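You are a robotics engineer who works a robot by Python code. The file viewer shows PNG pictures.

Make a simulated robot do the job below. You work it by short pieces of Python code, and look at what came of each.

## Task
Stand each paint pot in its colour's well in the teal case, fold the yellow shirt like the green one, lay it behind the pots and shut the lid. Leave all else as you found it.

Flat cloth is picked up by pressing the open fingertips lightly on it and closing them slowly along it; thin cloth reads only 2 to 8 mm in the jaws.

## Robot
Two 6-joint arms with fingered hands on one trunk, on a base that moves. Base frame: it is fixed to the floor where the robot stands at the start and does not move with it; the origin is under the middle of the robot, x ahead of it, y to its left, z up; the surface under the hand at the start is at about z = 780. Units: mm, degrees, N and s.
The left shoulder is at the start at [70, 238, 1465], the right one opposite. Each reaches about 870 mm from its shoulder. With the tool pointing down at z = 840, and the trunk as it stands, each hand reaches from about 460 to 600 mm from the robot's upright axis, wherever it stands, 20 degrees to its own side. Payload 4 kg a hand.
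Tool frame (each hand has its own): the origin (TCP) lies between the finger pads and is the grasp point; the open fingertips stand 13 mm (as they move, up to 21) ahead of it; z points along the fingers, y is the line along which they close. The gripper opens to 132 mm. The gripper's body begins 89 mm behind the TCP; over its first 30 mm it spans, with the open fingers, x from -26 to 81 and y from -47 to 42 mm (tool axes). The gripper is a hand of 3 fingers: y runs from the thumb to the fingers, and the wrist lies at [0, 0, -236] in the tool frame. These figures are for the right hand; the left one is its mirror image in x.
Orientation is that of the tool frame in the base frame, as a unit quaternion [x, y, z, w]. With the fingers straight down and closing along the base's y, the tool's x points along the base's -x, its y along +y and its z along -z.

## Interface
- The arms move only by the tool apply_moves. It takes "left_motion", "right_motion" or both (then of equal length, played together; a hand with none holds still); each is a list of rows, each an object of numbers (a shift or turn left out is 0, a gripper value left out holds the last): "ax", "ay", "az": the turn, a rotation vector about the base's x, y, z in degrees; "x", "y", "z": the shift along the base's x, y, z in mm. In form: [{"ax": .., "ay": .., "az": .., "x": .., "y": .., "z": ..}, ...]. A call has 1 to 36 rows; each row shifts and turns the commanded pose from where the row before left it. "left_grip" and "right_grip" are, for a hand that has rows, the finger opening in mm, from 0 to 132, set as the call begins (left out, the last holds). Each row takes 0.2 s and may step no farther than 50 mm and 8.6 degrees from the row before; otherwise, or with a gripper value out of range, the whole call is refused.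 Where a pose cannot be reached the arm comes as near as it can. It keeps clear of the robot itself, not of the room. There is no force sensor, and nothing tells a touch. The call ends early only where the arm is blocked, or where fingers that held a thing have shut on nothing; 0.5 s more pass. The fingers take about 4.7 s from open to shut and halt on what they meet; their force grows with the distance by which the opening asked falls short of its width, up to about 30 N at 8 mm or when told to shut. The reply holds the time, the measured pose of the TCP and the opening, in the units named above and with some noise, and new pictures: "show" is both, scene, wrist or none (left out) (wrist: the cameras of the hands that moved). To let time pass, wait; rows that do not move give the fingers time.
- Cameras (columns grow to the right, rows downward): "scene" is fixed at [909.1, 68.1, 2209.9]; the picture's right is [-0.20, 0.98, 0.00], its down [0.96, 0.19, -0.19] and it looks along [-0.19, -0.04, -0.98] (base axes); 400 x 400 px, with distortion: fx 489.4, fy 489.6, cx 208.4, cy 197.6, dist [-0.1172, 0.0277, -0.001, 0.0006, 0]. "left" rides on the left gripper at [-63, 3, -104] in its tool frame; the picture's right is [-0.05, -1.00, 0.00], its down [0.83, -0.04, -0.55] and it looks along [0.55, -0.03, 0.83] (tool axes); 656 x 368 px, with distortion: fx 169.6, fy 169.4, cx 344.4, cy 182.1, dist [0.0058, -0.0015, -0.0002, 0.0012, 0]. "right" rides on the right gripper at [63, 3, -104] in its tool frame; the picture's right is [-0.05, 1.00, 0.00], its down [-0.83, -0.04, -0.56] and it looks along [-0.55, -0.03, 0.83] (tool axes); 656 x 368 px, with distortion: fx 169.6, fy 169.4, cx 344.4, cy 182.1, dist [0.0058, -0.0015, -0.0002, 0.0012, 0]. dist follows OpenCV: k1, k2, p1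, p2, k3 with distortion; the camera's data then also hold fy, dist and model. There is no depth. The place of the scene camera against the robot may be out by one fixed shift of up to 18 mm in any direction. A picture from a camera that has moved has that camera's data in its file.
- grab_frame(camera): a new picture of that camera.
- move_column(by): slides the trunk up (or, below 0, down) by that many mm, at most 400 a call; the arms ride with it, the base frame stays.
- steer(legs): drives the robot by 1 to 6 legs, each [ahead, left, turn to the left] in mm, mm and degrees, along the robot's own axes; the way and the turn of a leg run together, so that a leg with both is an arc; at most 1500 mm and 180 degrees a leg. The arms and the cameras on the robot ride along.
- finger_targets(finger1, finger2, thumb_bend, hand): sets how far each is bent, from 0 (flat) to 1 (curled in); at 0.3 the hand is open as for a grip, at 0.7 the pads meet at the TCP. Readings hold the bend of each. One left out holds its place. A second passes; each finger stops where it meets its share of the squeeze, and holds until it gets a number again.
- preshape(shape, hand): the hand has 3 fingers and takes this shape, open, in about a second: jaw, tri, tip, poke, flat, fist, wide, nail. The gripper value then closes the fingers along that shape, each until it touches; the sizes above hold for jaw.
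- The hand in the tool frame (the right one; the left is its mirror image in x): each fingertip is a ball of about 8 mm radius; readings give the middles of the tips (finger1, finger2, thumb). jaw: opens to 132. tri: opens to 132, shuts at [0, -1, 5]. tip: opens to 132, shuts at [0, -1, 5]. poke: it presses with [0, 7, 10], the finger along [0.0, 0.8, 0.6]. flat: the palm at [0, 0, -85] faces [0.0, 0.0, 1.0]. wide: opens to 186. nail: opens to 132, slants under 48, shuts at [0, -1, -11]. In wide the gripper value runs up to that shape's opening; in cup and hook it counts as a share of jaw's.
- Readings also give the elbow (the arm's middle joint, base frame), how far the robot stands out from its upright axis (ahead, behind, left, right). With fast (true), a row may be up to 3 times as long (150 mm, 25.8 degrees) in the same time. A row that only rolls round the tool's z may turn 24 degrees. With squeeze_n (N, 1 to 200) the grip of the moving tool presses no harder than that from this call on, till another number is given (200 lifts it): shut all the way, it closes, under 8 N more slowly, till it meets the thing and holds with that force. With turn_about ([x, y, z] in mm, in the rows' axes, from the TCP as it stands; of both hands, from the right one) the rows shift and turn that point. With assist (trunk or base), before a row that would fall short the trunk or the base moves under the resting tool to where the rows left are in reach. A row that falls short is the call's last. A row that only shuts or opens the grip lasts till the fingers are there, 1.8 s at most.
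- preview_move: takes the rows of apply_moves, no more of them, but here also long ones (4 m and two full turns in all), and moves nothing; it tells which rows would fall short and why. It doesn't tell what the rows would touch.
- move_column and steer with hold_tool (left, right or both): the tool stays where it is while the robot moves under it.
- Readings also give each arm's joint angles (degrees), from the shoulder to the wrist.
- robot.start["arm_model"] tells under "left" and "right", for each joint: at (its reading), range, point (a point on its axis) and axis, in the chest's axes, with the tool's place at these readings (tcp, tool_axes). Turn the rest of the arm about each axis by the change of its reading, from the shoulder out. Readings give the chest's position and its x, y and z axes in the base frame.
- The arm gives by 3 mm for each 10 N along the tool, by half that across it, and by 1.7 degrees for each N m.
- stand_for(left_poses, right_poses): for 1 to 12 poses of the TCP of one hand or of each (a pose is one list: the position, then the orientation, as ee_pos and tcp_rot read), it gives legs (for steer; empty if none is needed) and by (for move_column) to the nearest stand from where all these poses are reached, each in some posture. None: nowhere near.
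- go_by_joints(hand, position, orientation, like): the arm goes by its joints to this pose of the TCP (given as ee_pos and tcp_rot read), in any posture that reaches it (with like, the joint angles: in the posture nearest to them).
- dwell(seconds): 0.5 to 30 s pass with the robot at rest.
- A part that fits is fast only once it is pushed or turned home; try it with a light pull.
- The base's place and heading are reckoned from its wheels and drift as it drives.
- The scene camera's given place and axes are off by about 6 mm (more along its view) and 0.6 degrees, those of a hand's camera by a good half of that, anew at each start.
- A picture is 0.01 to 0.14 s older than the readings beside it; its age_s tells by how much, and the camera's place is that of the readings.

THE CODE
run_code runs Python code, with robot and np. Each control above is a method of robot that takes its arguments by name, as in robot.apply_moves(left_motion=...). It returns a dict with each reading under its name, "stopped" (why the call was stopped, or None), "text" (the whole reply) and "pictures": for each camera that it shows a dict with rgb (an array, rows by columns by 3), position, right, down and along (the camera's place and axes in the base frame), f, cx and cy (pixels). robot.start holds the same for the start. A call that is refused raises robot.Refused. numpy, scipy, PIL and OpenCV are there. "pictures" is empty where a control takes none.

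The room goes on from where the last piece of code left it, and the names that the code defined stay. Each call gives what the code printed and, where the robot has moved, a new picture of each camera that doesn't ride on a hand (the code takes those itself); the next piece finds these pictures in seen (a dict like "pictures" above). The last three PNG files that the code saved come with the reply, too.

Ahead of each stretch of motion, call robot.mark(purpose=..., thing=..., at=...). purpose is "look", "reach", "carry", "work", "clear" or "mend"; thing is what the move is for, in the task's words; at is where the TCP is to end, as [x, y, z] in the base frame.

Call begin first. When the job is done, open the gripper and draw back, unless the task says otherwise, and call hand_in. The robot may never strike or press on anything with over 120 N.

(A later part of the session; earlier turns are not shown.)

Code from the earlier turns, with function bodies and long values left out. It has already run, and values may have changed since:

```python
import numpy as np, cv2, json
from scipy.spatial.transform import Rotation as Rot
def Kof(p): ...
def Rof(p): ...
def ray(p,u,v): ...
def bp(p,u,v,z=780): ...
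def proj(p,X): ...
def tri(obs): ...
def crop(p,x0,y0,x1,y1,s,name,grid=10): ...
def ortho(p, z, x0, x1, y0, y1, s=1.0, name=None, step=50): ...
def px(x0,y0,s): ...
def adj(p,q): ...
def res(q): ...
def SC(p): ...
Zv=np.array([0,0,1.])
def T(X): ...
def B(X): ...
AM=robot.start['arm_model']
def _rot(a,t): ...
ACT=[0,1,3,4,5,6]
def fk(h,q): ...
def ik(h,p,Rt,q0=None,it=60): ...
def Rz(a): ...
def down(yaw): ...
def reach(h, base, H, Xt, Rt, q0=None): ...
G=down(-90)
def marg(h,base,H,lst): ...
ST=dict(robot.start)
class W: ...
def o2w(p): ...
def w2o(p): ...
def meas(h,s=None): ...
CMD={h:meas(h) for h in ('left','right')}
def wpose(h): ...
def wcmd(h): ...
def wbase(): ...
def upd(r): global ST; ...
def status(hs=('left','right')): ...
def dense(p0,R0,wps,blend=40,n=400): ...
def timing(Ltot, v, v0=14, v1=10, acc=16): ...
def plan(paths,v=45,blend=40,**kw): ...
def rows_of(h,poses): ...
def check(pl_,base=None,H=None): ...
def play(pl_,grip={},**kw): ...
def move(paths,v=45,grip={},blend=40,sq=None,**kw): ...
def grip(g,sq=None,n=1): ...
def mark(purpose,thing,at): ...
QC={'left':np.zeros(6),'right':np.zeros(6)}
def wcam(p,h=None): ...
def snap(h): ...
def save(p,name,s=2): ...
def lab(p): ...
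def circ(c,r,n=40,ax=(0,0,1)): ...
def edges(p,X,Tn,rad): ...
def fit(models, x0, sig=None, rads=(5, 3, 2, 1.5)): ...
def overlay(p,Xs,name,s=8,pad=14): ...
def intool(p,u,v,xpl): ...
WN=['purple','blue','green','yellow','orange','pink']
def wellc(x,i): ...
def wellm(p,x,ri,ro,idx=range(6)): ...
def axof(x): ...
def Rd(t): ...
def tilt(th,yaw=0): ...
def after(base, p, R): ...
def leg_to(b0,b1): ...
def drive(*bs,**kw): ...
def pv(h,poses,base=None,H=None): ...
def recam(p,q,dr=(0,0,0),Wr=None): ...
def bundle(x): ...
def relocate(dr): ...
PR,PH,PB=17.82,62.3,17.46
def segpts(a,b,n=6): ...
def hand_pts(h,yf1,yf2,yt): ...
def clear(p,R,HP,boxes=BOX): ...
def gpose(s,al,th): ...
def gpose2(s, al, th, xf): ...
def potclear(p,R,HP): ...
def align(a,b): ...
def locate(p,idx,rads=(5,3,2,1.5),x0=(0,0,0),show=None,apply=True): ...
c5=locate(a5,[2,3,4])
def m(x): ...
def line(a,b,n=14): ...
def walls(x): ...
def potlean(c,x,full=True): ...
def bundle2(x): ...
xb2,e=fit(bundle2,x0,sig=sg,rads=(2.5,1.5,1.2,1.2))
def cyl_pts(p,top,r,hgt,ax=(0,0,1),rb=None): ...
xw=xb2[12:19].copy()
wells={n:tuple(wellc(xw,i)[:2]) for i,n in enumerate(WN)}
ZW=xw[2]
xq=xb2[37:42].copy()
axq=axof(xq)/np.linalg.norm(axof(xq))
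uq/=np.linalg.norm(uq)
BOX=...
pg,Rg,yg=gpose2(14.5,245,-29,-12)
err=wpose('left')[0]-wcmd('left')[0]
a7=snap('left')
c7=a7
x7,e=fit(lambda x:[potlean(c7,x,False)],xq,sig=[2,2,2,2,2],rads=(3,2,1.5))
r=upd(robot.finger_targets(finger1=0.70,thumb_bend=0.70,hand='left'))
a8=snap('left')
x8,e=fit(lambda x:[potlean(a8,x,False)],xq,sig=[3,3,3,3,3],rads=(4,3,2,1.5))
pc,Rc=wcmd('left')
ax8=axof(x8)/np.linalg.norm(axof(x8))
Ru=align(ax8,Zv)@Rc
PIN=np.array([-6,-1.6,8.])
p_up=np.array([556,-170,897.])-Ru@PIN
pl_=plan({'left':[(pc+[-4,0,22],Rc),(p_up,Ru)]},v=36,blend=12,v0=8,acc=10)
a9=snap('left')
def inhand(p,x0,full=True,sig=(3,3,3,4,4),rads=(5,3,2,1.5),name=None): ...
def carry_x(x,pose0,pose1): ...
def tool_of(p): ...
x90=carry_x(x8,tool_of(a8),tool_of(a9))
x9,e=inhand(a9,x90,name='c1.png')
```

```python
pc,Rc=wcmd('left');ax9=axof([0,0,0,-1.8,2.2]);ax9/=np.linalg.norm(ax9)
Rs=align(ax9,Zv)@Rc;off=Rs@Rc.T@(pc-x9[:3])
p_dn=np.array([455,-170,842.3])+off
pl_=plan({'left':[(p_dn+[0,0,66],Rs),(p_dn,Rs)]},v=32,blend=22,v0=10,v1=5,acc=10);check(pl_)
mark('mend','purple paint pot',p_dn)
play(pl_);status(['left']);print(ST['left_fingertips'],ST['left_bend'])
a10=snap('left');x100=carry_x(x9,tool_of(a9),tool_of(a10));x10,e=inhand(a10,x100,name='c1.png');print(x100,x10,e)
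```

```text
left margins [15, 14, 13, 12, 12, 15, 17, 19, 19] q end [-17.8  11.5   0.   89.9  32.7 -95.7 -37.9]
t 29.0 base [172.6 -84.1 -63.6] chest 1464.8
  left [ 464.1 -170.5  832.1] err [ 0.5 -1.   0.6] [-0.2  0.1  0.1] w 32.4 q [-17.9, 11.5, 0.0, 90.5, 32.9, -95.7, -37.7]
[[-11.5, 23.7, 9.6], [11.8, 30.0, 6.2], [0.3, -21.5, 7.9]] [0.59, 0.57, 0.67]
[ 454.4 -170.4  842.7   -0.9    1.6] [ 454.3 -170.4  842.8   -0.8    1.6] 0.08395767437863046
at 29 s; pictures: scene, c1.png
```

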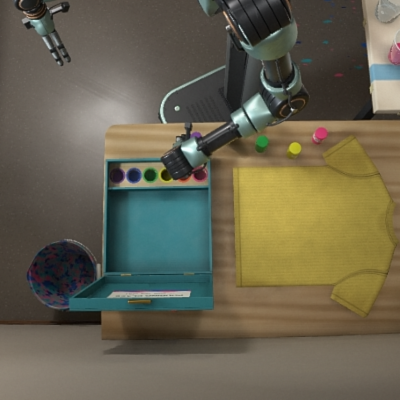

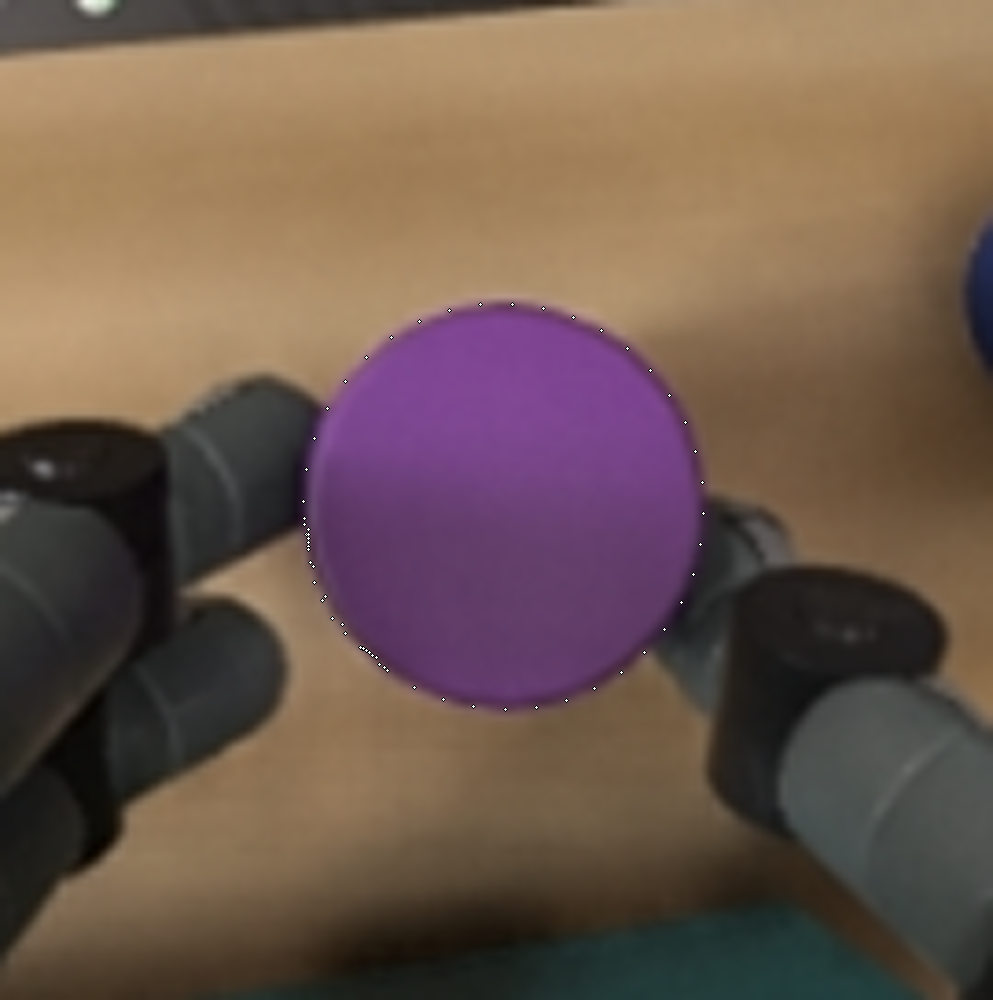

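```python
for z in (838,835,832):
    print(z,[[round(clear(np.array([wells[n][0]-2,wells[n][1],z]),G,hand_pts('left',y,y,y),BOX),1) for y in (23.3,27,29)] for n in ('purple','blue','pink')])
R180=down(-180+8)
ptg=np.array([454.3,-170.4,829.])-R180@[0,2,0]
print(pv('left',[(ptg,R180),(ptg+[0,0,85],R180),((*wells['purple'],914),G),((*wells['purple'],835),G)])['text'][:300])
check({'left':[(ptg,R180),(ptg+[0,0,85],R180),((*wells['purple'],914),G),((*wells['purple'],835),G)]})
mark('mend','purple paint pot',ptg)
grip({'left':60});status(['left']);print(ST['left_fingertips'])
a11=snap('left');x11,e=inhand(a11,x10,name='c1.png');print(x11,e)
```

```text
838 [[np.float64(4.4), np.float64(1.2), np.float64(-0.4)], [np.float64(4.5), np.float64(1.3), np.float64(-0.3)], [np.float64(4.4), np.float64(1.5), np.float64(-0.1)]]
835 [[np.float64(3.5), np.float64(0.3), np.float64(-1.6)], [np.float64(3.5), np.float64(0.3), np.float64(-1.5)], [np.float64(3.7), np.float64(0.5), np.float64(-1.3)]]
832 [[np.float64(2.2), np.float64(-0.8), np.float64(-2.4)], [np.float64(2.3), np.float64(-0.8), np.float64(-2.3)], [np.float64(2.5), np.float64(-0.6), np.float64(-2.2)]]
left hand would fall short: row 3 (row 3: the arm would meet the robot's body; short by 258.0 mm and 80.0 degrees; another posture of the arm reaches the last pose; with assist the robot looks for a place from which the rows are in reach)
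left fingertips at the last pose, as now bent (base frame): [
left margins [4, 1, 3, 4] q end [ 10.5  -4.7   0.   69.   -4.7 -79.7  65.3]
t 30.5 base [172.6 -84.1 -63.6] chest 1464.8
  left [ 464.4 -169.8  831.9] err [ 0.7 -0.3  0.4] [-0.2  0.   0.1] w 63.7 q [-18.0, 11.6, 0.0, 90.5, 32.9, -95.7, -37.7]
[[-11.8, 38.0, 5.0], [12.3, 44.4, 5.6], [-0.1, -39.9, 4.6]]
[ 454.1 -169.9  842.9   -0.4    1.6] 0.06967993951192014
at 31 s; pictures: scene, c1.png
```

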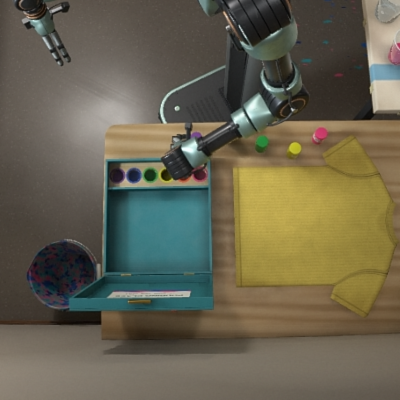

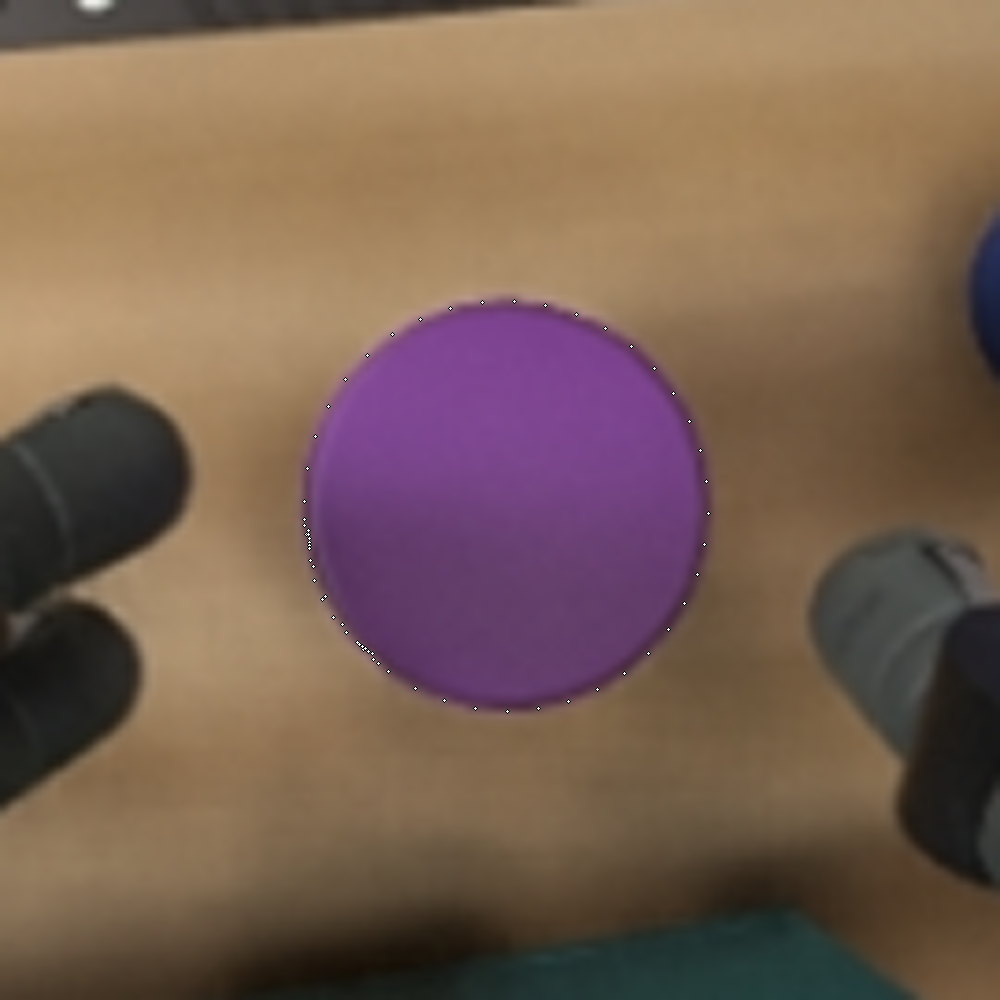

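```python
ptg=np.array([454.2,-170.0,831.5])-R180@[0,2,0]
carry=[(ptg+[8,-3,76],R180),((545,-235,910),down(-135)),((*wells['purple'],905),G)]
print(pv('left',[(ptg,R180)]+carry+[((*wells['purple'],835),G)])['text'][:300])
pl_=plan({'left':[(ptg,R180)]},v=40);check(pl_)
play(pl_);status(['left'])
a12=snap('left');x12,e=inhand(a12,[454.2,-170,843.1,0,0],sig=(3,3,.4,.3,.3),name='c1.png');print(x12,e)
p_,R_=wpose('left');print('in tool',R_.T@(x12[:3]-p_),ST['left_fingertips'])
```

```text
every row is in reach
left fingertips at the last pose, as now bent (base frame): [[672.0, -285.0, 830.0], [673.0, -260.0, 830.0], [593.0, -290.0, 831.0]]
left margins [20, 19, 17, 14, 11, 7, 5, 4] q end [-36.   -5.3   0.  108.8  -4.5 -72.9 -20.3]
t 32.6 base [172.6 -84.1 -63.6] chest 1464.9
  left [ 454.4 -169.1  831.6] err [ 0.5 -1.1  0.1] [-0.1  0.2 -0.2] w 60.8 q [-35.9, -5.4, 0.0, 109.0, -4.4, -72.9, -20.5]
[ 454.2 -169.6  843.5    0.3    0.1] 0.10271087191407102
in tool [ -0.3   0.5 -11.9] [[-11.8, 38.0, 5.0], [11.5, 37.9, 4.3], [-0.1, -39.9, 4.6]]
at 33 s; pictures: scene, c1.png
```

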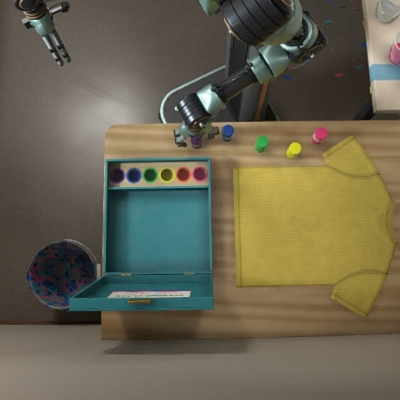

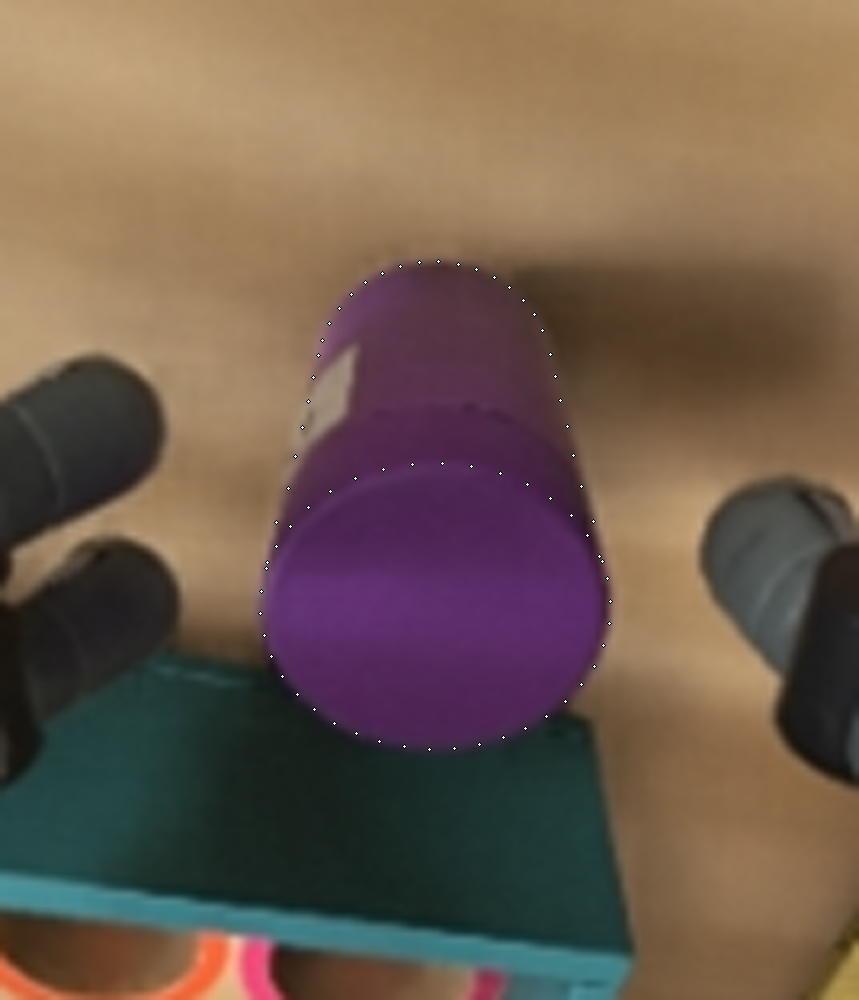

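```python
def toolx(p,x):
    p_,R_=tool_of(p);a=R_.T@axof(x);a/=np.linalg.norm(a);t=R_.T@(x[:3]-p_);return np.round(np.r_[t,t-a*PH],1).tolist()
grip({'left':0},sq=20);status(['left']);print(ST['left_fingertips'],ST['left_bend'])
for k in range(3):
    a13=snap('left');t_=ST['time'];print(t_,ST['left_fingertips'])
    x13,e=inhand(a13,x12,name='c1.png',rads=(3,2,1.5));print(x13,e,toolx(a13,x13))
```

```text
t 34.6 base [172.6 -84.1 -63.6] chest 1464.9
  left [ 453.9 -168.7  831.7] err [-0.  -0.6  0.2] [-0.1  0.2 -0.2] w 28.8 q [-36.0, -5.5, 0.0, 109.0, -4.4, -72.9, -20.5]
[[-12.7, 22.5, 4.7], [12.2, 21.8, 4.6], [0.2, -21.8, 4.5]] [0.62, 0.62, 0.61]
34.6 [[-12.7, 22.5, 4.7], [12.2, 21.8, 4.6], [0.2, -21.8, 4.5]]
[ 454.8 -170.7  843.9    1.4   -0.5] 0.08224123292547397 [0.6, 2.2, -12.2, -0.5, 1.4, 50.1]
34.6 [[-12.7, 22.5, 4.7], [12.2, 21.8, 4.6], [0.2, -21.8, 4.5]]
[ 454.8 -170.8  843.9    1.3   -0.5] 0.08516305062916275 [0.5, 2.2, -12.2, -0.5, 1.4, 50.1]
34.6 [[-12.7, 22.5, 4.7], [12.2, 21.8, 4.6], [0.2, -21.8, 4.5]]
[ 454.8 -170.7  843.9    1.4   -0.5] 0.07667232144178969 [0.6, 2.2, -12.2, -0.6, 1.4, 50.1]
at 35 s; pictures: scene, c1.png
```

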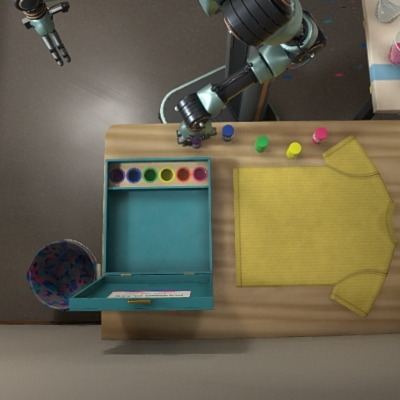

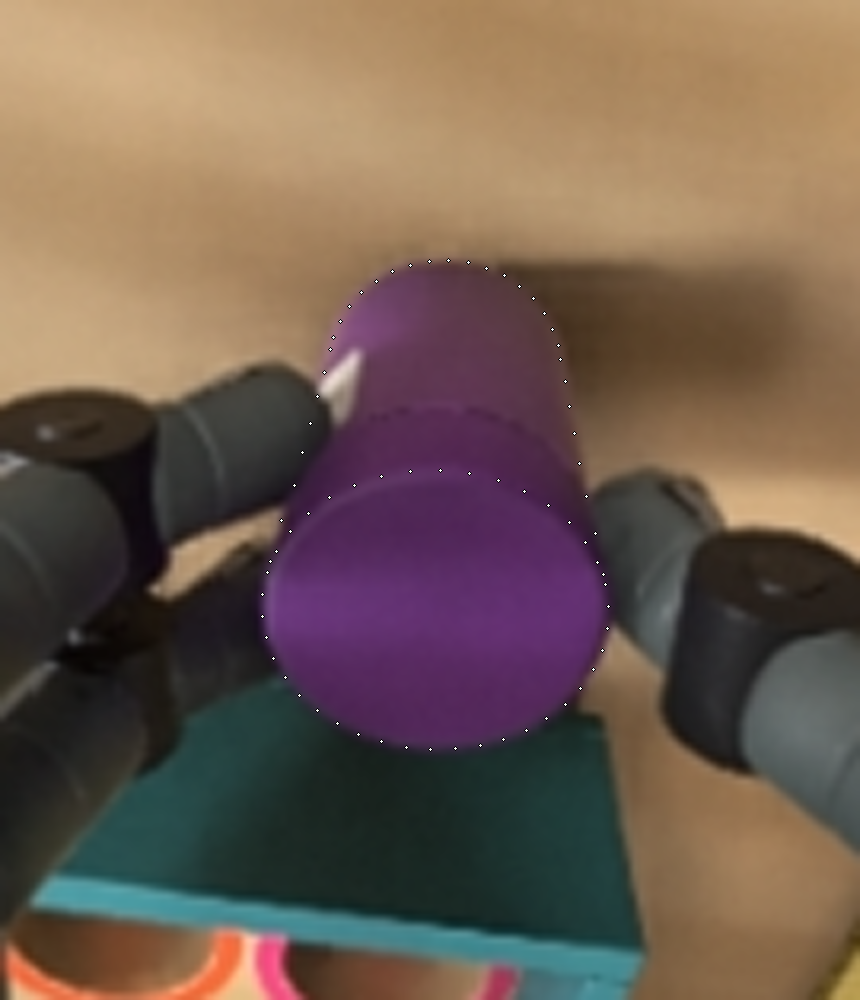

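```python
foot=np.array([-0.5,1.4,50.1])
def over(n,zfoot,R,foot): return np.array([*wells[n],zfoot])-R@foot
pc,_=wcmd('left')
carry=[(pc+[6,-3,68],R180),((545,-235,903),down(-135)),(over('purple',850,G,foot),G),(over('purple',820,G,foot),G)]
pl_=plan({'left':carry},v=45,blend=30,v1=8);check(pl_)
print(pv('left',pl_['left'])['text'][:100])
mark('carry','purple paint pot',over('purple',787,G,foot))
play(pl_);status(['left']);print(ST['left_fingertips'])
a14=snap('left');x14,e=inhand(a14,carry_x(x13,tool_of(a13),tool_of(a14)),name='c1.png');print(x14,e,toolx(a14,x14))
c14=locate(a14,[1,2,3,4],show='c2.png',apply=False,rads=(3,2,1.5))
```

```text
left margins [3, 3, 4, 7, 10, 13, 15, 15, 12, 9, 7, 6, 4, 3, 4, 4] q end [  8.8  -5.3   0.   77.6  -5.3 -86.6  64.7]
every row is in reach
left fingertips at the last pose, as now bent (base frame): [[654.0, -289.0, 8
t 38.2 base [172.6 -84.1 -63.6] chest 1464.9
  left [ 557.  -410.5  870.2] err [ 0.3 -0.8  0.1] [-0.2  0.  -0.1] w 28.6 q [8.6, -5.5, 0.0, 78.4, -5.4, -86.8, 64.6]
[[-12.7, 22.5, 4.7], [12.2, 21.8, 4.6], [0.2, -21.8, 4.5]]
[ 558.1 -409.8  882.5    1.4    0.6] 0.10032467159562017 [0.6, 1.1, -12.3, 0.1, -0.4, 49.9]
drift [-0.72, 0.36, 0.09] 0.176
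at 38 s; pictures: scene, c1.png, c2.png
```

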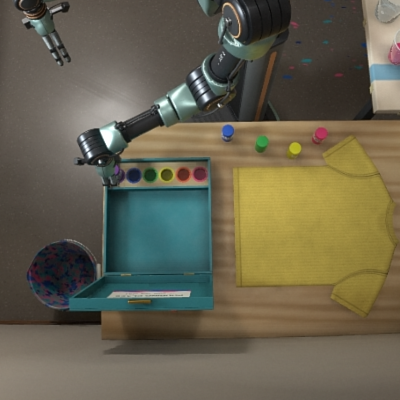

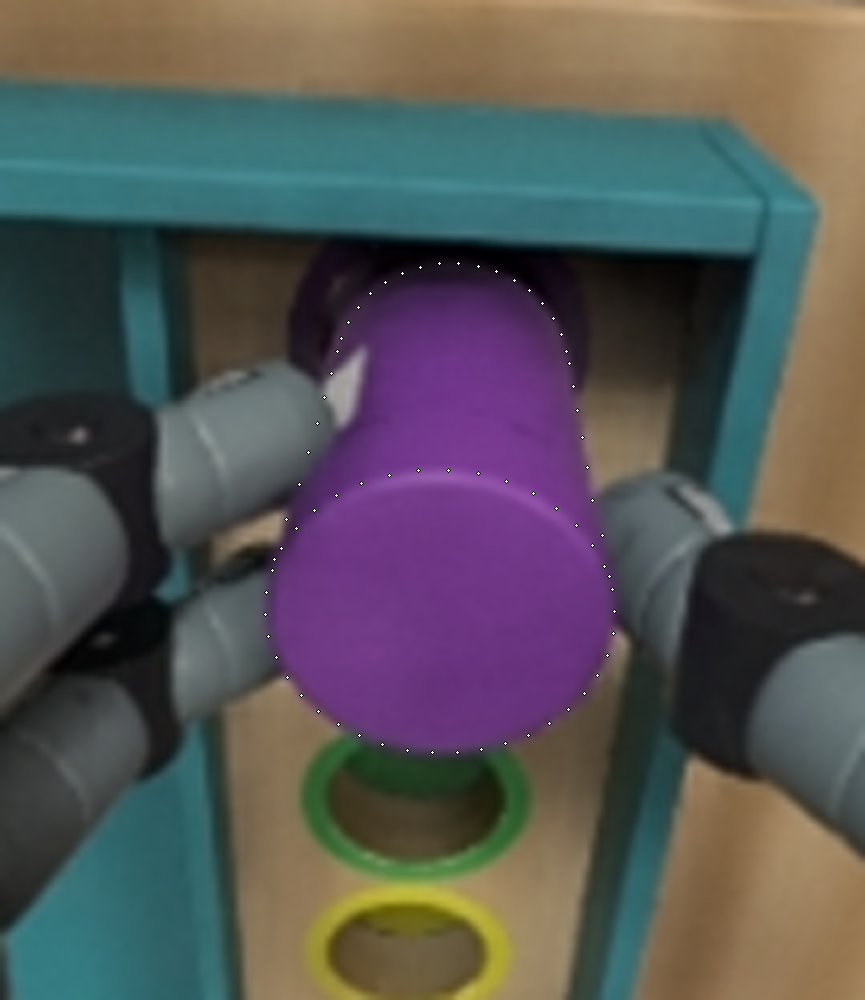

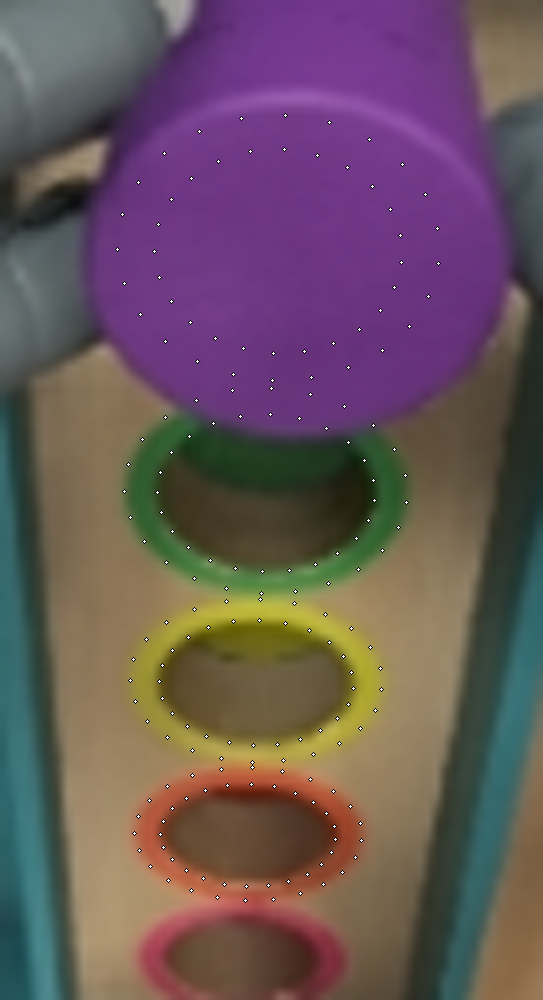

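```python
def footof(x): a=axof(x);return x[:3]-a/np.linalg.norm(a)*PH
def aim(h,x,n,zs):
    # commanded poses that put the held pot's foot on the well's axis at heights zs, upright
    a=axof(x);a/=np.linalg.norm(a);A=align(a,Zv);pc,Rc=wcmd(h);f=footof(x)
    return [(np.array([*wells[n],z])+A@(pc-f),A@Rc) for z in zs]
c14=locate(a14,[2,3,4,5],rads=(3,2,1.5))
x14,e=inhand(c14,x14,rads=(3,2,1.5));print(x14,footof(x14),wells['purple'])
wp=aim('left',x14,'purple',(813,803))
move({'left':wp},v=6,v0=5,v1=3,blend=2);status(['left'])
a15=snap('left');c15=locate(a15,[2,3,4,5],rads=(3,2,1.5),apply=False)
x15,e=inhand(c15,carry_x(x14,tool_of(a14),tool_of(a15)),full=False,rads=(3,2,1.5),name='c1.png');print(x15,footof(x15),toolx(a15,x15))
```

```text
drift [-0.72, 0.33, 0.09] 0.185
[ 557.5 -409.5  882.6    1.4    0.6] [ 556.  -410.2  820.3] (np.float64(558.0665091446888), np.float64(-410.17548153161886))
t 39.4 base [171.6 -84.3 -63.5] chest 1464.9
  left [ 556.9 -410.8  852.2] err [-0.1 -0.9 -0.6] [ 0.2 -0.2 -0.1] w 28.6 q [9.5, -6.1, 0.0, 73.7, -7.8, -83.3, 65.4]
drift [-0.03, -0.21, 0.02] 0.17
[ 557.6 -410.   864.3   -1.7   -5.8] [ 559.5 -403.7  802.3] [1.0, 1.1, -12.0, 6.4, 1.2, 50.0]
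at 39 s; pictures: scene, c1.png
```

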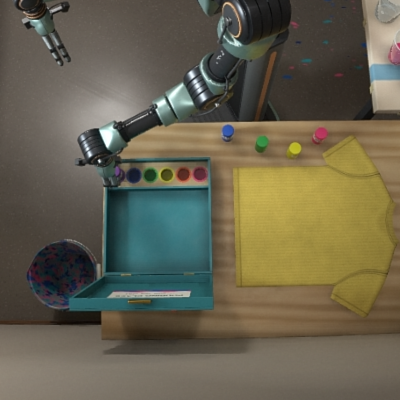

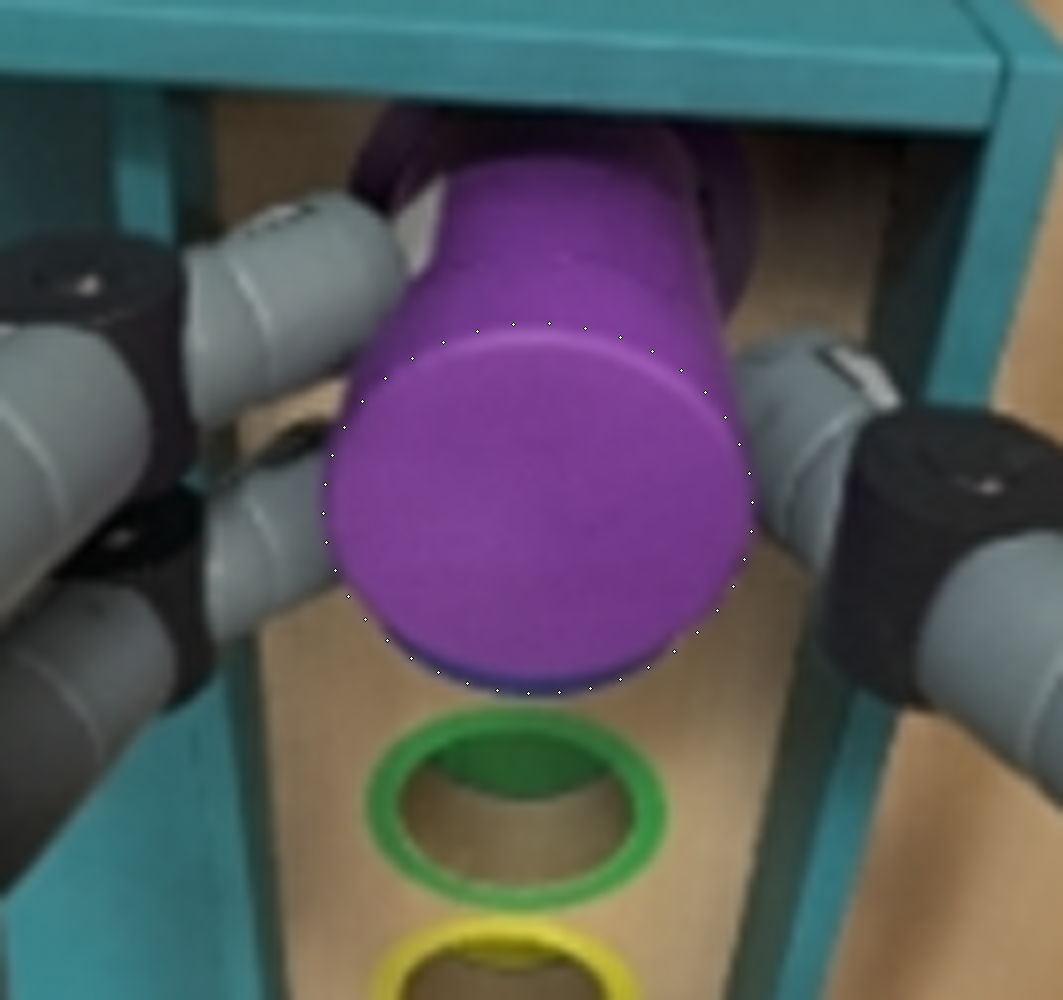

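```python
def floorm(z):
    o=[]
    for c,idx in ((c15,[2,3]),(c14,[2,3]),(c5,[3,4])):
        for i in idx:
            w_=wellc(xw,i);X,Tn=circ([w_[0],w_[1],z[0]],18.6,40);t=(X+(c['position']-X)*((ZW-X[:,2])/(c['position'][2]-X[:,2]))[:,None]-w_)
            o.append((c,X,Tn,1.*(np.linalg.norm(t,axis=1)<16)))
    return o
for z0 in (784,788,792): print(fit(floorm,[z0],rads=(2,1.5,1.2)))
```

```text
(array([787.5]), np.float64(0.15612268592435344))
(array([787.5]), np.float64(0.16211427923970778))
(array([787.6]), np.float64(0.17366645266542874))
at 39 s; pictures: none, as the robot has not moved
```

```python
pc,Rc=wcmd('left')
move({'left':[(pc+[0.5,0,-14.5],Rc)]},v=7,v0=6,v1=3);status(['left'])
mark('clear','purple paint pot',pc+[0,0,50])
grip({'left':37});status(['left']);print(ST['left_fingertips'])
a16=snap('left');c16=locate(a16,[2,3,4,5],rads=(3,2,1.5),apply=False)
x16,e=fit(lambda x:[potlean(c16,np.r_[x,0,0],False)],[*wells['purple'],849.7],rads=(3,2,1.5));print(x16)
overlay(c16,[potlean(c16,np.r_[x16,0,0],False)[1][:40]],'c1.png',8,pad=40)
```

```text
t 40.3 base [171.6 -84.3 -63.5] chest 1465.0
  left [ 557.7 -411.   839.2] err [ 0.2 -1.2  0.9] [ 0.2 -0.2 -0.1] w 29.0 q [10.3, -5.8, 0.0, 70.4, -7.6, -80.7, 65.7]
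t 41.5 base [171.6 -84.3 -63.5] chest 1464.9
  left [ 556.9 -410.8  838.2] err [-0.6 -0.9 -0.1] [ 0.2 -0.2 -0.1] w 36.2 q [10.1, -5.9, 0.0, 70.4, -7.7, -80.5, 65.7]
[[-12.0, 26.3, 4.9], [11.9, 25.2, 4.5], [0.8, -27.4, 4.1]]
drift [0.12, -0.27, 0.03] 0.162
[ 558.6 -410.4  851.7]
at 42 s; pictures: scene, c1.png
```

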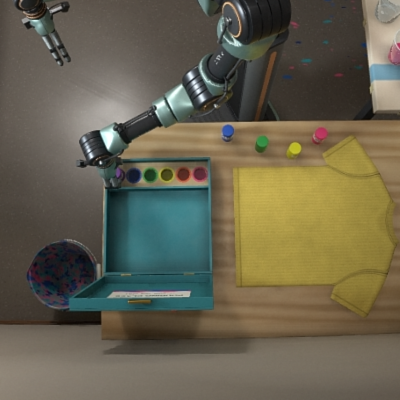

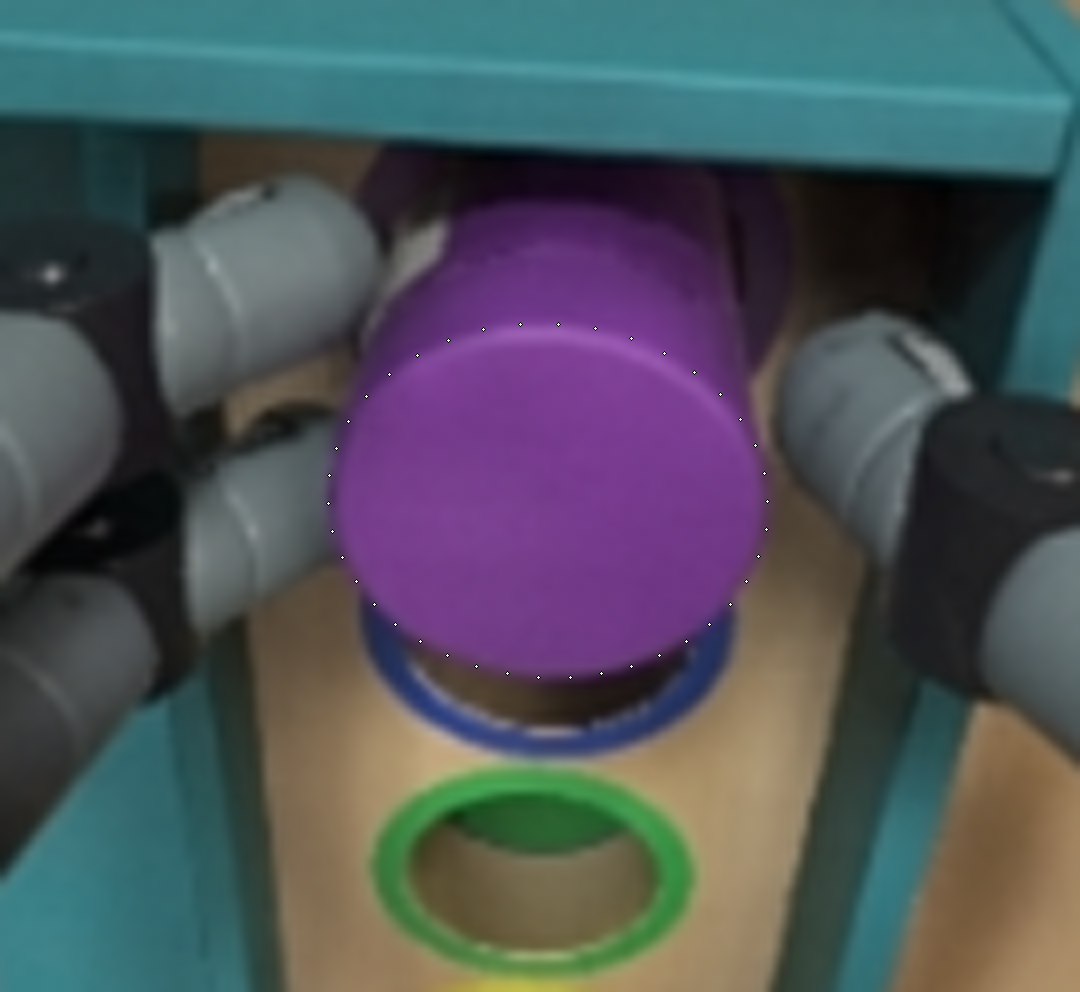

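```python
b=wbase()
for H in (1465,1300,1260,1220):
    print(H,[(p,int(reach('left',b,H,p,tilt(60,-6))[1])) for p in [(640,-180,930),(700,-130,930),(780,-80,930),(900,-30,920),(950,-60,880),(945,-243,828),(558,-210,835),(558,-210,895)]])
for H in (1260,1220):
    for p in [(700,-130,930),(945,-243,828),(558,-210,835)]:
        q,m=reach('left',b,H,p,tilt(60,-6));x,R,Pj,_=fk('left',q);print(H,p,q,'elbow',Rz(b[2])@(Pj[3]+[4,0,H])+[b[0],b[1],0])
```

```text
1465 [((640, -180, 930), 17), ((700, -130, 930), 17), ((780, -80, 930), 28), ((900, -30, 920), -87), ((950, -60, 880), -127), ((945, -243, 828), -159), ((558, -210, 835), 30), ((558, -210, 895), 21)]
1300 [((640, -180, 930), -218), ((700, -130, 930), -166), ((780, -80, 930), -261), ((900, -30, 920), -124), ((950, -60, 880), -37), ((945, -243, 828), -31), ((558, -210, 835), 4), ((558, -210, 895), -259)]
1260 [((640, -180, 930), -151), ((700, -130, 930), -216), ((780, -80, 930), -255), ((900, -30, 920), -213), ((950, -60, 880), -1), ((945, -243, 828), 4), ((558, -210, 835), -233), ((558, -210, 895), -222)]
1220 [((640, -180, 930), -202), ((700, -130, 930), -309), ((780, -80, 930), -334), ((900, -30, 920), -179), ((950, -60, 880), -14), ((945, -243, 828), 21), ((558, -210, 835), -274), ((558, -210, 895), -158)]
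1260 (700, -130, 930) [-55.8  83.1   0.  117.3 164.   -9.9 -24.7] elbow [ 693.6  114.3 1214.3]
1260 (945, -243, 828) [ 18.1  52.8   0.   24.6 118.9 -74.1 -17.9] elbow [ 683.6   -6.8 1085.7]
1260 (558, -210, 835) [-66.   87.4   0.  132.1 -80.2 -45.1 172. ] elbow [ 701.4  103.2 1227.2]
1220 (700, -130, 930) [-30.6  80.9   0.  142.2  83.4 -42.4  80.4] elbow [ 698.8  100.2 1162. ]
1220 (945, -243, 828) [  5.1  59.1   0.   41.9 128.7 -68.   -9.5] elbow [ 681.5   41.7 1059.3]
1220 (558, -210, 835) [-66.   79.6   0.  140.3 -81.5 -44.6 172. ] elbow [ 679.4  136.2 1169.6]
at 42 s; pictures: none, as the robot has not moved
```

```python
def ikw(h,p,Rt):
    # both wrist solutions (chest frame)
    m=AM[h];wr=p-Rt[:,2]*236.3;q=np.array(m['at'],float);q[:4]=[10,20,0,70]
    for k in range(40):
        x,R,Pj,Aj=fk(h,q);e=wr-Pj[5]
        if np.linalg.norm(e)<.3:break
        J=np.array([np.cross(Aj[i],Pj[5]-Pj[i]) for i in (0,1,3)]).T;dq=np.degrees(np.linalg.solve(J.T@J+200*np.eye(3),J.T@e));dq*=min(1,20/np.abs(dq).max());q[[0,1,3]]+=dq;q[3]=max(q[3],2)
    err=np.linalg.norm(e);q[4:]=0;x,R0_,Pj,Aj=fk(h,q)
    a,b_,c=Aj[4],Aj[5],Aj[6];sg=np.sign(a@c);Bm=np.array([np.cross(b_,a),b_,a]).T;U,_,Vt=np.linalg.svd(Bm);Bm=U@Vt
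    e3=Rot.from_matrix(Bm.T@Rt@R0_.T@Bm).as_euler('ZYZ',degrees=True);wrap=lambda t:(t+180)%360-180
    return [np.r_[q[:4],wrap(e3[0]+o),s*e3[1],wrap(sg*(e3[2]+o))] for o,s in ((0,1),(180,-1))],err
def qmarg(h,q):
    rg=np.array(AM[h]['range']);m=np.minimum(q-rg[:,0],rg[:,1]-q);m[3]=min(q[3]-15,144-q[3]);return m[ACT].min()
def reach2(h,base,H,Xt,Rt,q0=None):
    Rb=Rz(base[2]);p=Rb.T@(np.array(Xt,float)-[base[0],base[1],0])-[4,0,H];qs_,e=ikw(h,p,Rb.T@Rt)
    q=qs_[1] if q0 is None else min(qs_,key=lambda q:np.abs(q-q0)[4:].sum())
    return q,(qmarg(h,q) if e<2 else -e-15)
import warnings;warnings.filterwarnings('ignore')
print(reach2('left',wbase(),1465,*wpose('left')),ST['left_joint angles'])
print(reach2('right',wbase(),1465,*wpose('right')),ST['right_joint angles'])
Ro=tilt(60,-6)
for b in [tuple(wbase()),(230,-100,-55),(250,-130,-45),(270,-150,-35)]:
  for H in (1320,1280,1240):
    print(np.round(b),H)
    for p in [(558,-210,835),(558,-210,895),(750,-100,920),(900,-60,900),(955,-100,880),(945,-243,828)]:
        q,m=reach2('left',b,H,p,Ro);print('    ',p,np.round(q[ACT]).astype(int),int(m))
```

```text
(array([ 10.6,  -5.7,   0. ,  69.3,  -7.5, -80.2,  65.8]), np.float64(3.285787678674887)) [10.1, -5.9, 0.0, 70.4, -7.7, -80.5, 65.7]
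(array([   6.9,   -8.6,    0. ,  100.8,   -9. , -107.9,  -91.7]), np.float64(0.4387552607166949)) [6.7, -8.5, 0.0, 101.7, -8.9, -108.2, -91.8]
[172. -84. -63.] 1320
     (558, -210, 835) [-58  45 112 160 -14 -48] 3
     (558, -210, 895) [ -74   75  124 -104  -26 -127] -8
     (750, -100, 920) [ -83   92   93 -121  -53  -89] -112
     (900, -60, 900) [-125  113   40  -93  -94  -59] -59
     (955, -100, 880) [ 18  56   2 122 -89 -35] -53
     (945, -243, 828) [ 31  46   3 112 -76 -32] -52
[172. -84. -63.] 1280
     (558, -210, 835) [ -67   60  120 -133  -14 -105] 0
     (558, -210, 895) [ -81   88  130  -87  -39 -139] -51
     (750, -100, 920) [ -82   91   97 -120  -49  -92] -154
     (900, -60, 900) [ -61   82   52 -160  -72  -44] 3
     (955, -100, 880) [ 10  62  13 130 -89 -28] -20
     (945, -243, 828) [ 24  50  16 115 -76 -23] -21
[172. -84. -63.] 1240
     (558, -210, 835) [ -84   95  128  -88  -45 -134] -33
     (558, -210, 895) [ -72   72  135  -78  -21 -156] -76
     (750, -100, 920) [ -83   90   95 -122  -52  -90] -182
     (900, -60, 900) [ -84   95   56 -132  -75  -56] -67
     (955, -100, 880) [-13  70  32 152 -81 -22] 12
     (945, -243, 828) [ 10  56  35 124 -71 -13] 19
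[ 230 -100  -55] 1320
     (558, -210, 835) [-53  30 117 100 -23  -3] 12
     (558, -210, 895) [-61  45 129  95 -10  12] 5
     (750, -100, 920) [ -76   88  104 -130  -39  -92] -100
     (900, -60, 900) [-43  74  64 175 -61 -37] -10
     (955, -100, 880) [ -4  58  41 134 -75 -22] 25
     (945, -243, 828) [ 17  42  34 111 -69 -18] 18
[ 230 -100  -55] 1280
     (558, -210, 835) [-58  38 125  97 -16   7] 8
     (558, -210, 895) [ -69   66  136  -79   -9 -163] -2
     (750, -100, 920) [ -73   89  106 -128  -37  -92] -132
     (900, -60, 900) [ -74   97   71 -141  -63  -60] -51
     (955, -100, 880) [-16  66  52 147 -69 -20] 17
     (945, -243, 828) [  8  47  49 115 -65  -8] 34
[ 230 -100  -55] 1240
     (558, -210, 835) [-64  53 133  86  -3  26] 1
     (558, -210, 895) [ -81  102  143  -72  -45 -154] -34
     (750, -100, 920) [ -71   89  113 -120  -31 -101] -178
     (900, -60, 900) [ -77  102   76 -133  -60  -66] -104
     (955, -100, 880) [ -72  102   60 -142  -69  -49] -6
     (945, -243, 828) [  3  52  60 119 -61  -2] 44
[ 250 -130  -45] 1320
     (558, -210, 835) [-49  24 117  87 -36   1] 17
     (558, -210, 895) [-54  35 129  82 -28  16] 11
     (750, -100, 920) [ -79  108  104 -119  -46  -95] -58
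     (900, -60, 900) [-21  64  66 143 -65 -21] 20
     (955, -100, 880) [  9  51  43 117 -78 -17] 28
     (945, -243, 828) [ 24  34  35  98 -71 -16] 20
[ 250 -130  -45] 1280
     (558, -210, 835) [-52  30 125  84 -31  11] 13
     (558, -210, 895) [-59  48 137  75 -18  33] 7
     (750, -100, 920) [ -61   89  108 -152  -29  -70] -103
     (900, -60, 900) [-35  77  73 163 -59 -27] 0
     (955, -100, 880) [  2  57  54 124 -74 -11] 39
     (945, -243, 828) [ 17  38  50 100 -70  -5] 35
[ 250 -130  -45] 1240
     (558, -210, 835) [-56  41 133  80 -24  23] 9
     (558, -210, 895) [ -70   84  144  -66  -17 -170] -3
     (750, -100, 920) [ -58   89  114 -151  -21  -70] -142
     (900, -60, 900) [ -51   95   79 -168  -54  -41] -59
     (955, -100, 880) [ -4  63  62 131 -71  -8] 32
     (945, -243, 828) [ 14  41  60 102 -69   2] 45
[ 270 -150  -35] 1320
     (558, -210, 835) [-43  16 117  77 -50   2] 22
     (558, -210, 895) [-47  23 129  74 -47  14] 15
     (750, -100, 920) [-49  81 106 166 -33 -35] -2
     (900, -60, 900) [ -2  52  66 118 -74 -10] 41
     (955, -100, 880) [ 21  41  43 100 -83 -14] 28
     (945, -243, 828) [ 32  25  32  86 -74 -17] 16
[ 270 -150  -35] 1280
     (558, -210, 835) [-46  20 125  75 -49  10] 19
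     (558, -210, 895) [-50  31 136  72 -43  24] 7
     (750, -100, 920) [-51  89 111 179 -28 -43] -59
     (900, -60, 900) [ -7  59  73 125 -70  -6] 39
     (955, -100, 880) [ 16  45  54 104 -82  -6] 33
     (945, -243, 828) [ 26  27  48  87 -75  -5] 33
[ 270 -150  -35] 1240
     (558, -210, 835) [-49  27 133  73 -46  19] 11
     (558, -210, 895) [-52  43 144  69 -35  38] 0
     (750, -100, 920) [-45  86 117 165 -23 -27] -92
     (900, -60, 900) [-12  67  79 133 -66  -5] 30
     (955, -100, 880) [ 14  49  62 108 -81   0] 34
     (945, -243, 828) [ 23  30  58  87 -76   3] 38
at 42 s; pictures: none, as the robot has not moved
```

```python
def check(pl_,base=None,H=None,q0=None):
    base=wbase() if base is None else base;H=H or ST['chest position'][2]
    for h,poses in pl_.items():
        q=np.array(ST[h+'_joint angles']) if q0 is None else q0;ms=[];dq=[]
        for p,R in poses: qn,m=reach2(h,base,H,p,R,q);ms.append(m);dq.append(np.abs(qn-q).max());q=qn
        print(h,'margins',np.round(ms).astype(int).tolist(),'max step',int(max(dq)),'q end',q)
    return q
def column(by,**kw):
    r=upd(robot.move_column(by=by,**kw))
    for h in CMD: CMD[h]=meas(h)
    return r
bD=(268,-115,-38);HD=1310
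mid=((630,-235,925),tilt(52,-6))
pc,Rc=wcmd('left')
pl_=plan({'left':[(pc+[0.7,0,40],Rc),mid]},v=45,blend=15,v0=10);q=check(pl_)
print(pv('left',pl_['left'])['text'][:60])
for t in (.5,1): q=check({'left':[mid]},wbase()+(np.array(bD)-wbase())*t,1465,q)
for H in (1400,HD): q=check({'left':[mid]},bD,H,q)
pth=[mid,((790,-110,915),tilt(60,-6)),((900,-70,905),Ro),((955,-100,880),Ro),((945,-243,828),Ro)]
check({'left':[x for a,b_ in zip(pth,pth[1:]) for x in (((np.array(a[0])+b_[0])/2,b_[1]),b_)]},bD,HD,q)
mark('clear','purple paint pot',pc+[0,0,40])
play(pl_,{'left':37});status(['left'])
```

```text
left margins [3, 3, 7, 13, 20, 29, 37, 32, 27, 25, 24] max step 21 q end [-41.7  42.9   0.   98.8 112.1 -20.4   1.1]
every row is in reach
left fingertips at the last pose, as n
left margins [35] max step 34 q end [-31.4  26.6   0.  102.2  77.8 -38.4  16.3]
left margins [19] max step 16 q end [-26.   10.1   0.  103.4  61.6 -55.3  11.6]
left margins [23] max step 13 q end [-28.7  13.7   0.  116.8  58.2 -59.2  23.9]
left margins [11] max step 18 q end [-28.8  22.2   0.  132.6  56.5 -63.6  41.9]
left margins [26, 27, 34, 42, 42, 36, 33, 24] max step 47 q end [ 28.7  25.5   0.   38.8  87.  -71.4 -10.9]
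t 44.6 base [171.6 -84.3 -63.5] chest 1464.9
  left [ 630.7 -235.9  925. ] err [ 0.7 -0.9  0. ] [ 0.   0.1 -0. ] w 37.1 q [-41.7, 43.0, 0.0, 99.3, 111.6, -20.3, 1.8]
at 45 s; pictures: scene
```

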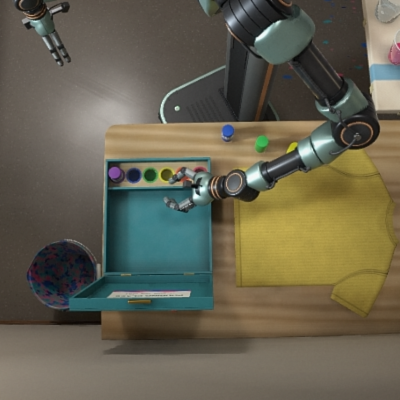

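```python
mark('reach','orange paint pot',(945,-243,828))
r=drive(bD,hold_tool='left');status()
r=column(HD-ST['chest position'][2],hold_tool='left');status()
a17=snap('left');save(a17,'c1.png')
b17=snap('right');save(b17,'c2.png')
```

```text
[[85.5, 55.7, 25.47]] 
t 48.6 base [ 270.8 -109.9  -38.6] chest 1464.9
  left [ 625.9 -240.4  926. ] err [0. 0. 0.] [0. 0. 0.] w 37.1 q [-26.2, 9.7, 0.0, 104.1, 60.8, -55.4, 12.5]
  right [ 492.7 -546.5  986.8] err [0. 0. 0.] [0. 0. 0.] w 131.9 q [6.8, -8.5, 0.0, 101.4, -8.9, -108.2, -91.8]
t 51.4 base [ 270.8 -109.9  -38.7] chest 1310.4
  left [ 626.7 -240.6  926.6] err [0. 0. 0.] [0. 0. 0.] w 37.1 q [-28.7, 21.3, 0.0, 133.3, 55.4, -64.4, 42.6]
  right [ 493.2 -546.5  832.4] err [0. 0. 0.] [0. 0. 0.] w 131.9 q [6.9, -8.5, 0.0, 101.4, -8.9, -108.2, -91.8]
at 51 s; pictures: scene, c1.png, c2.png
```

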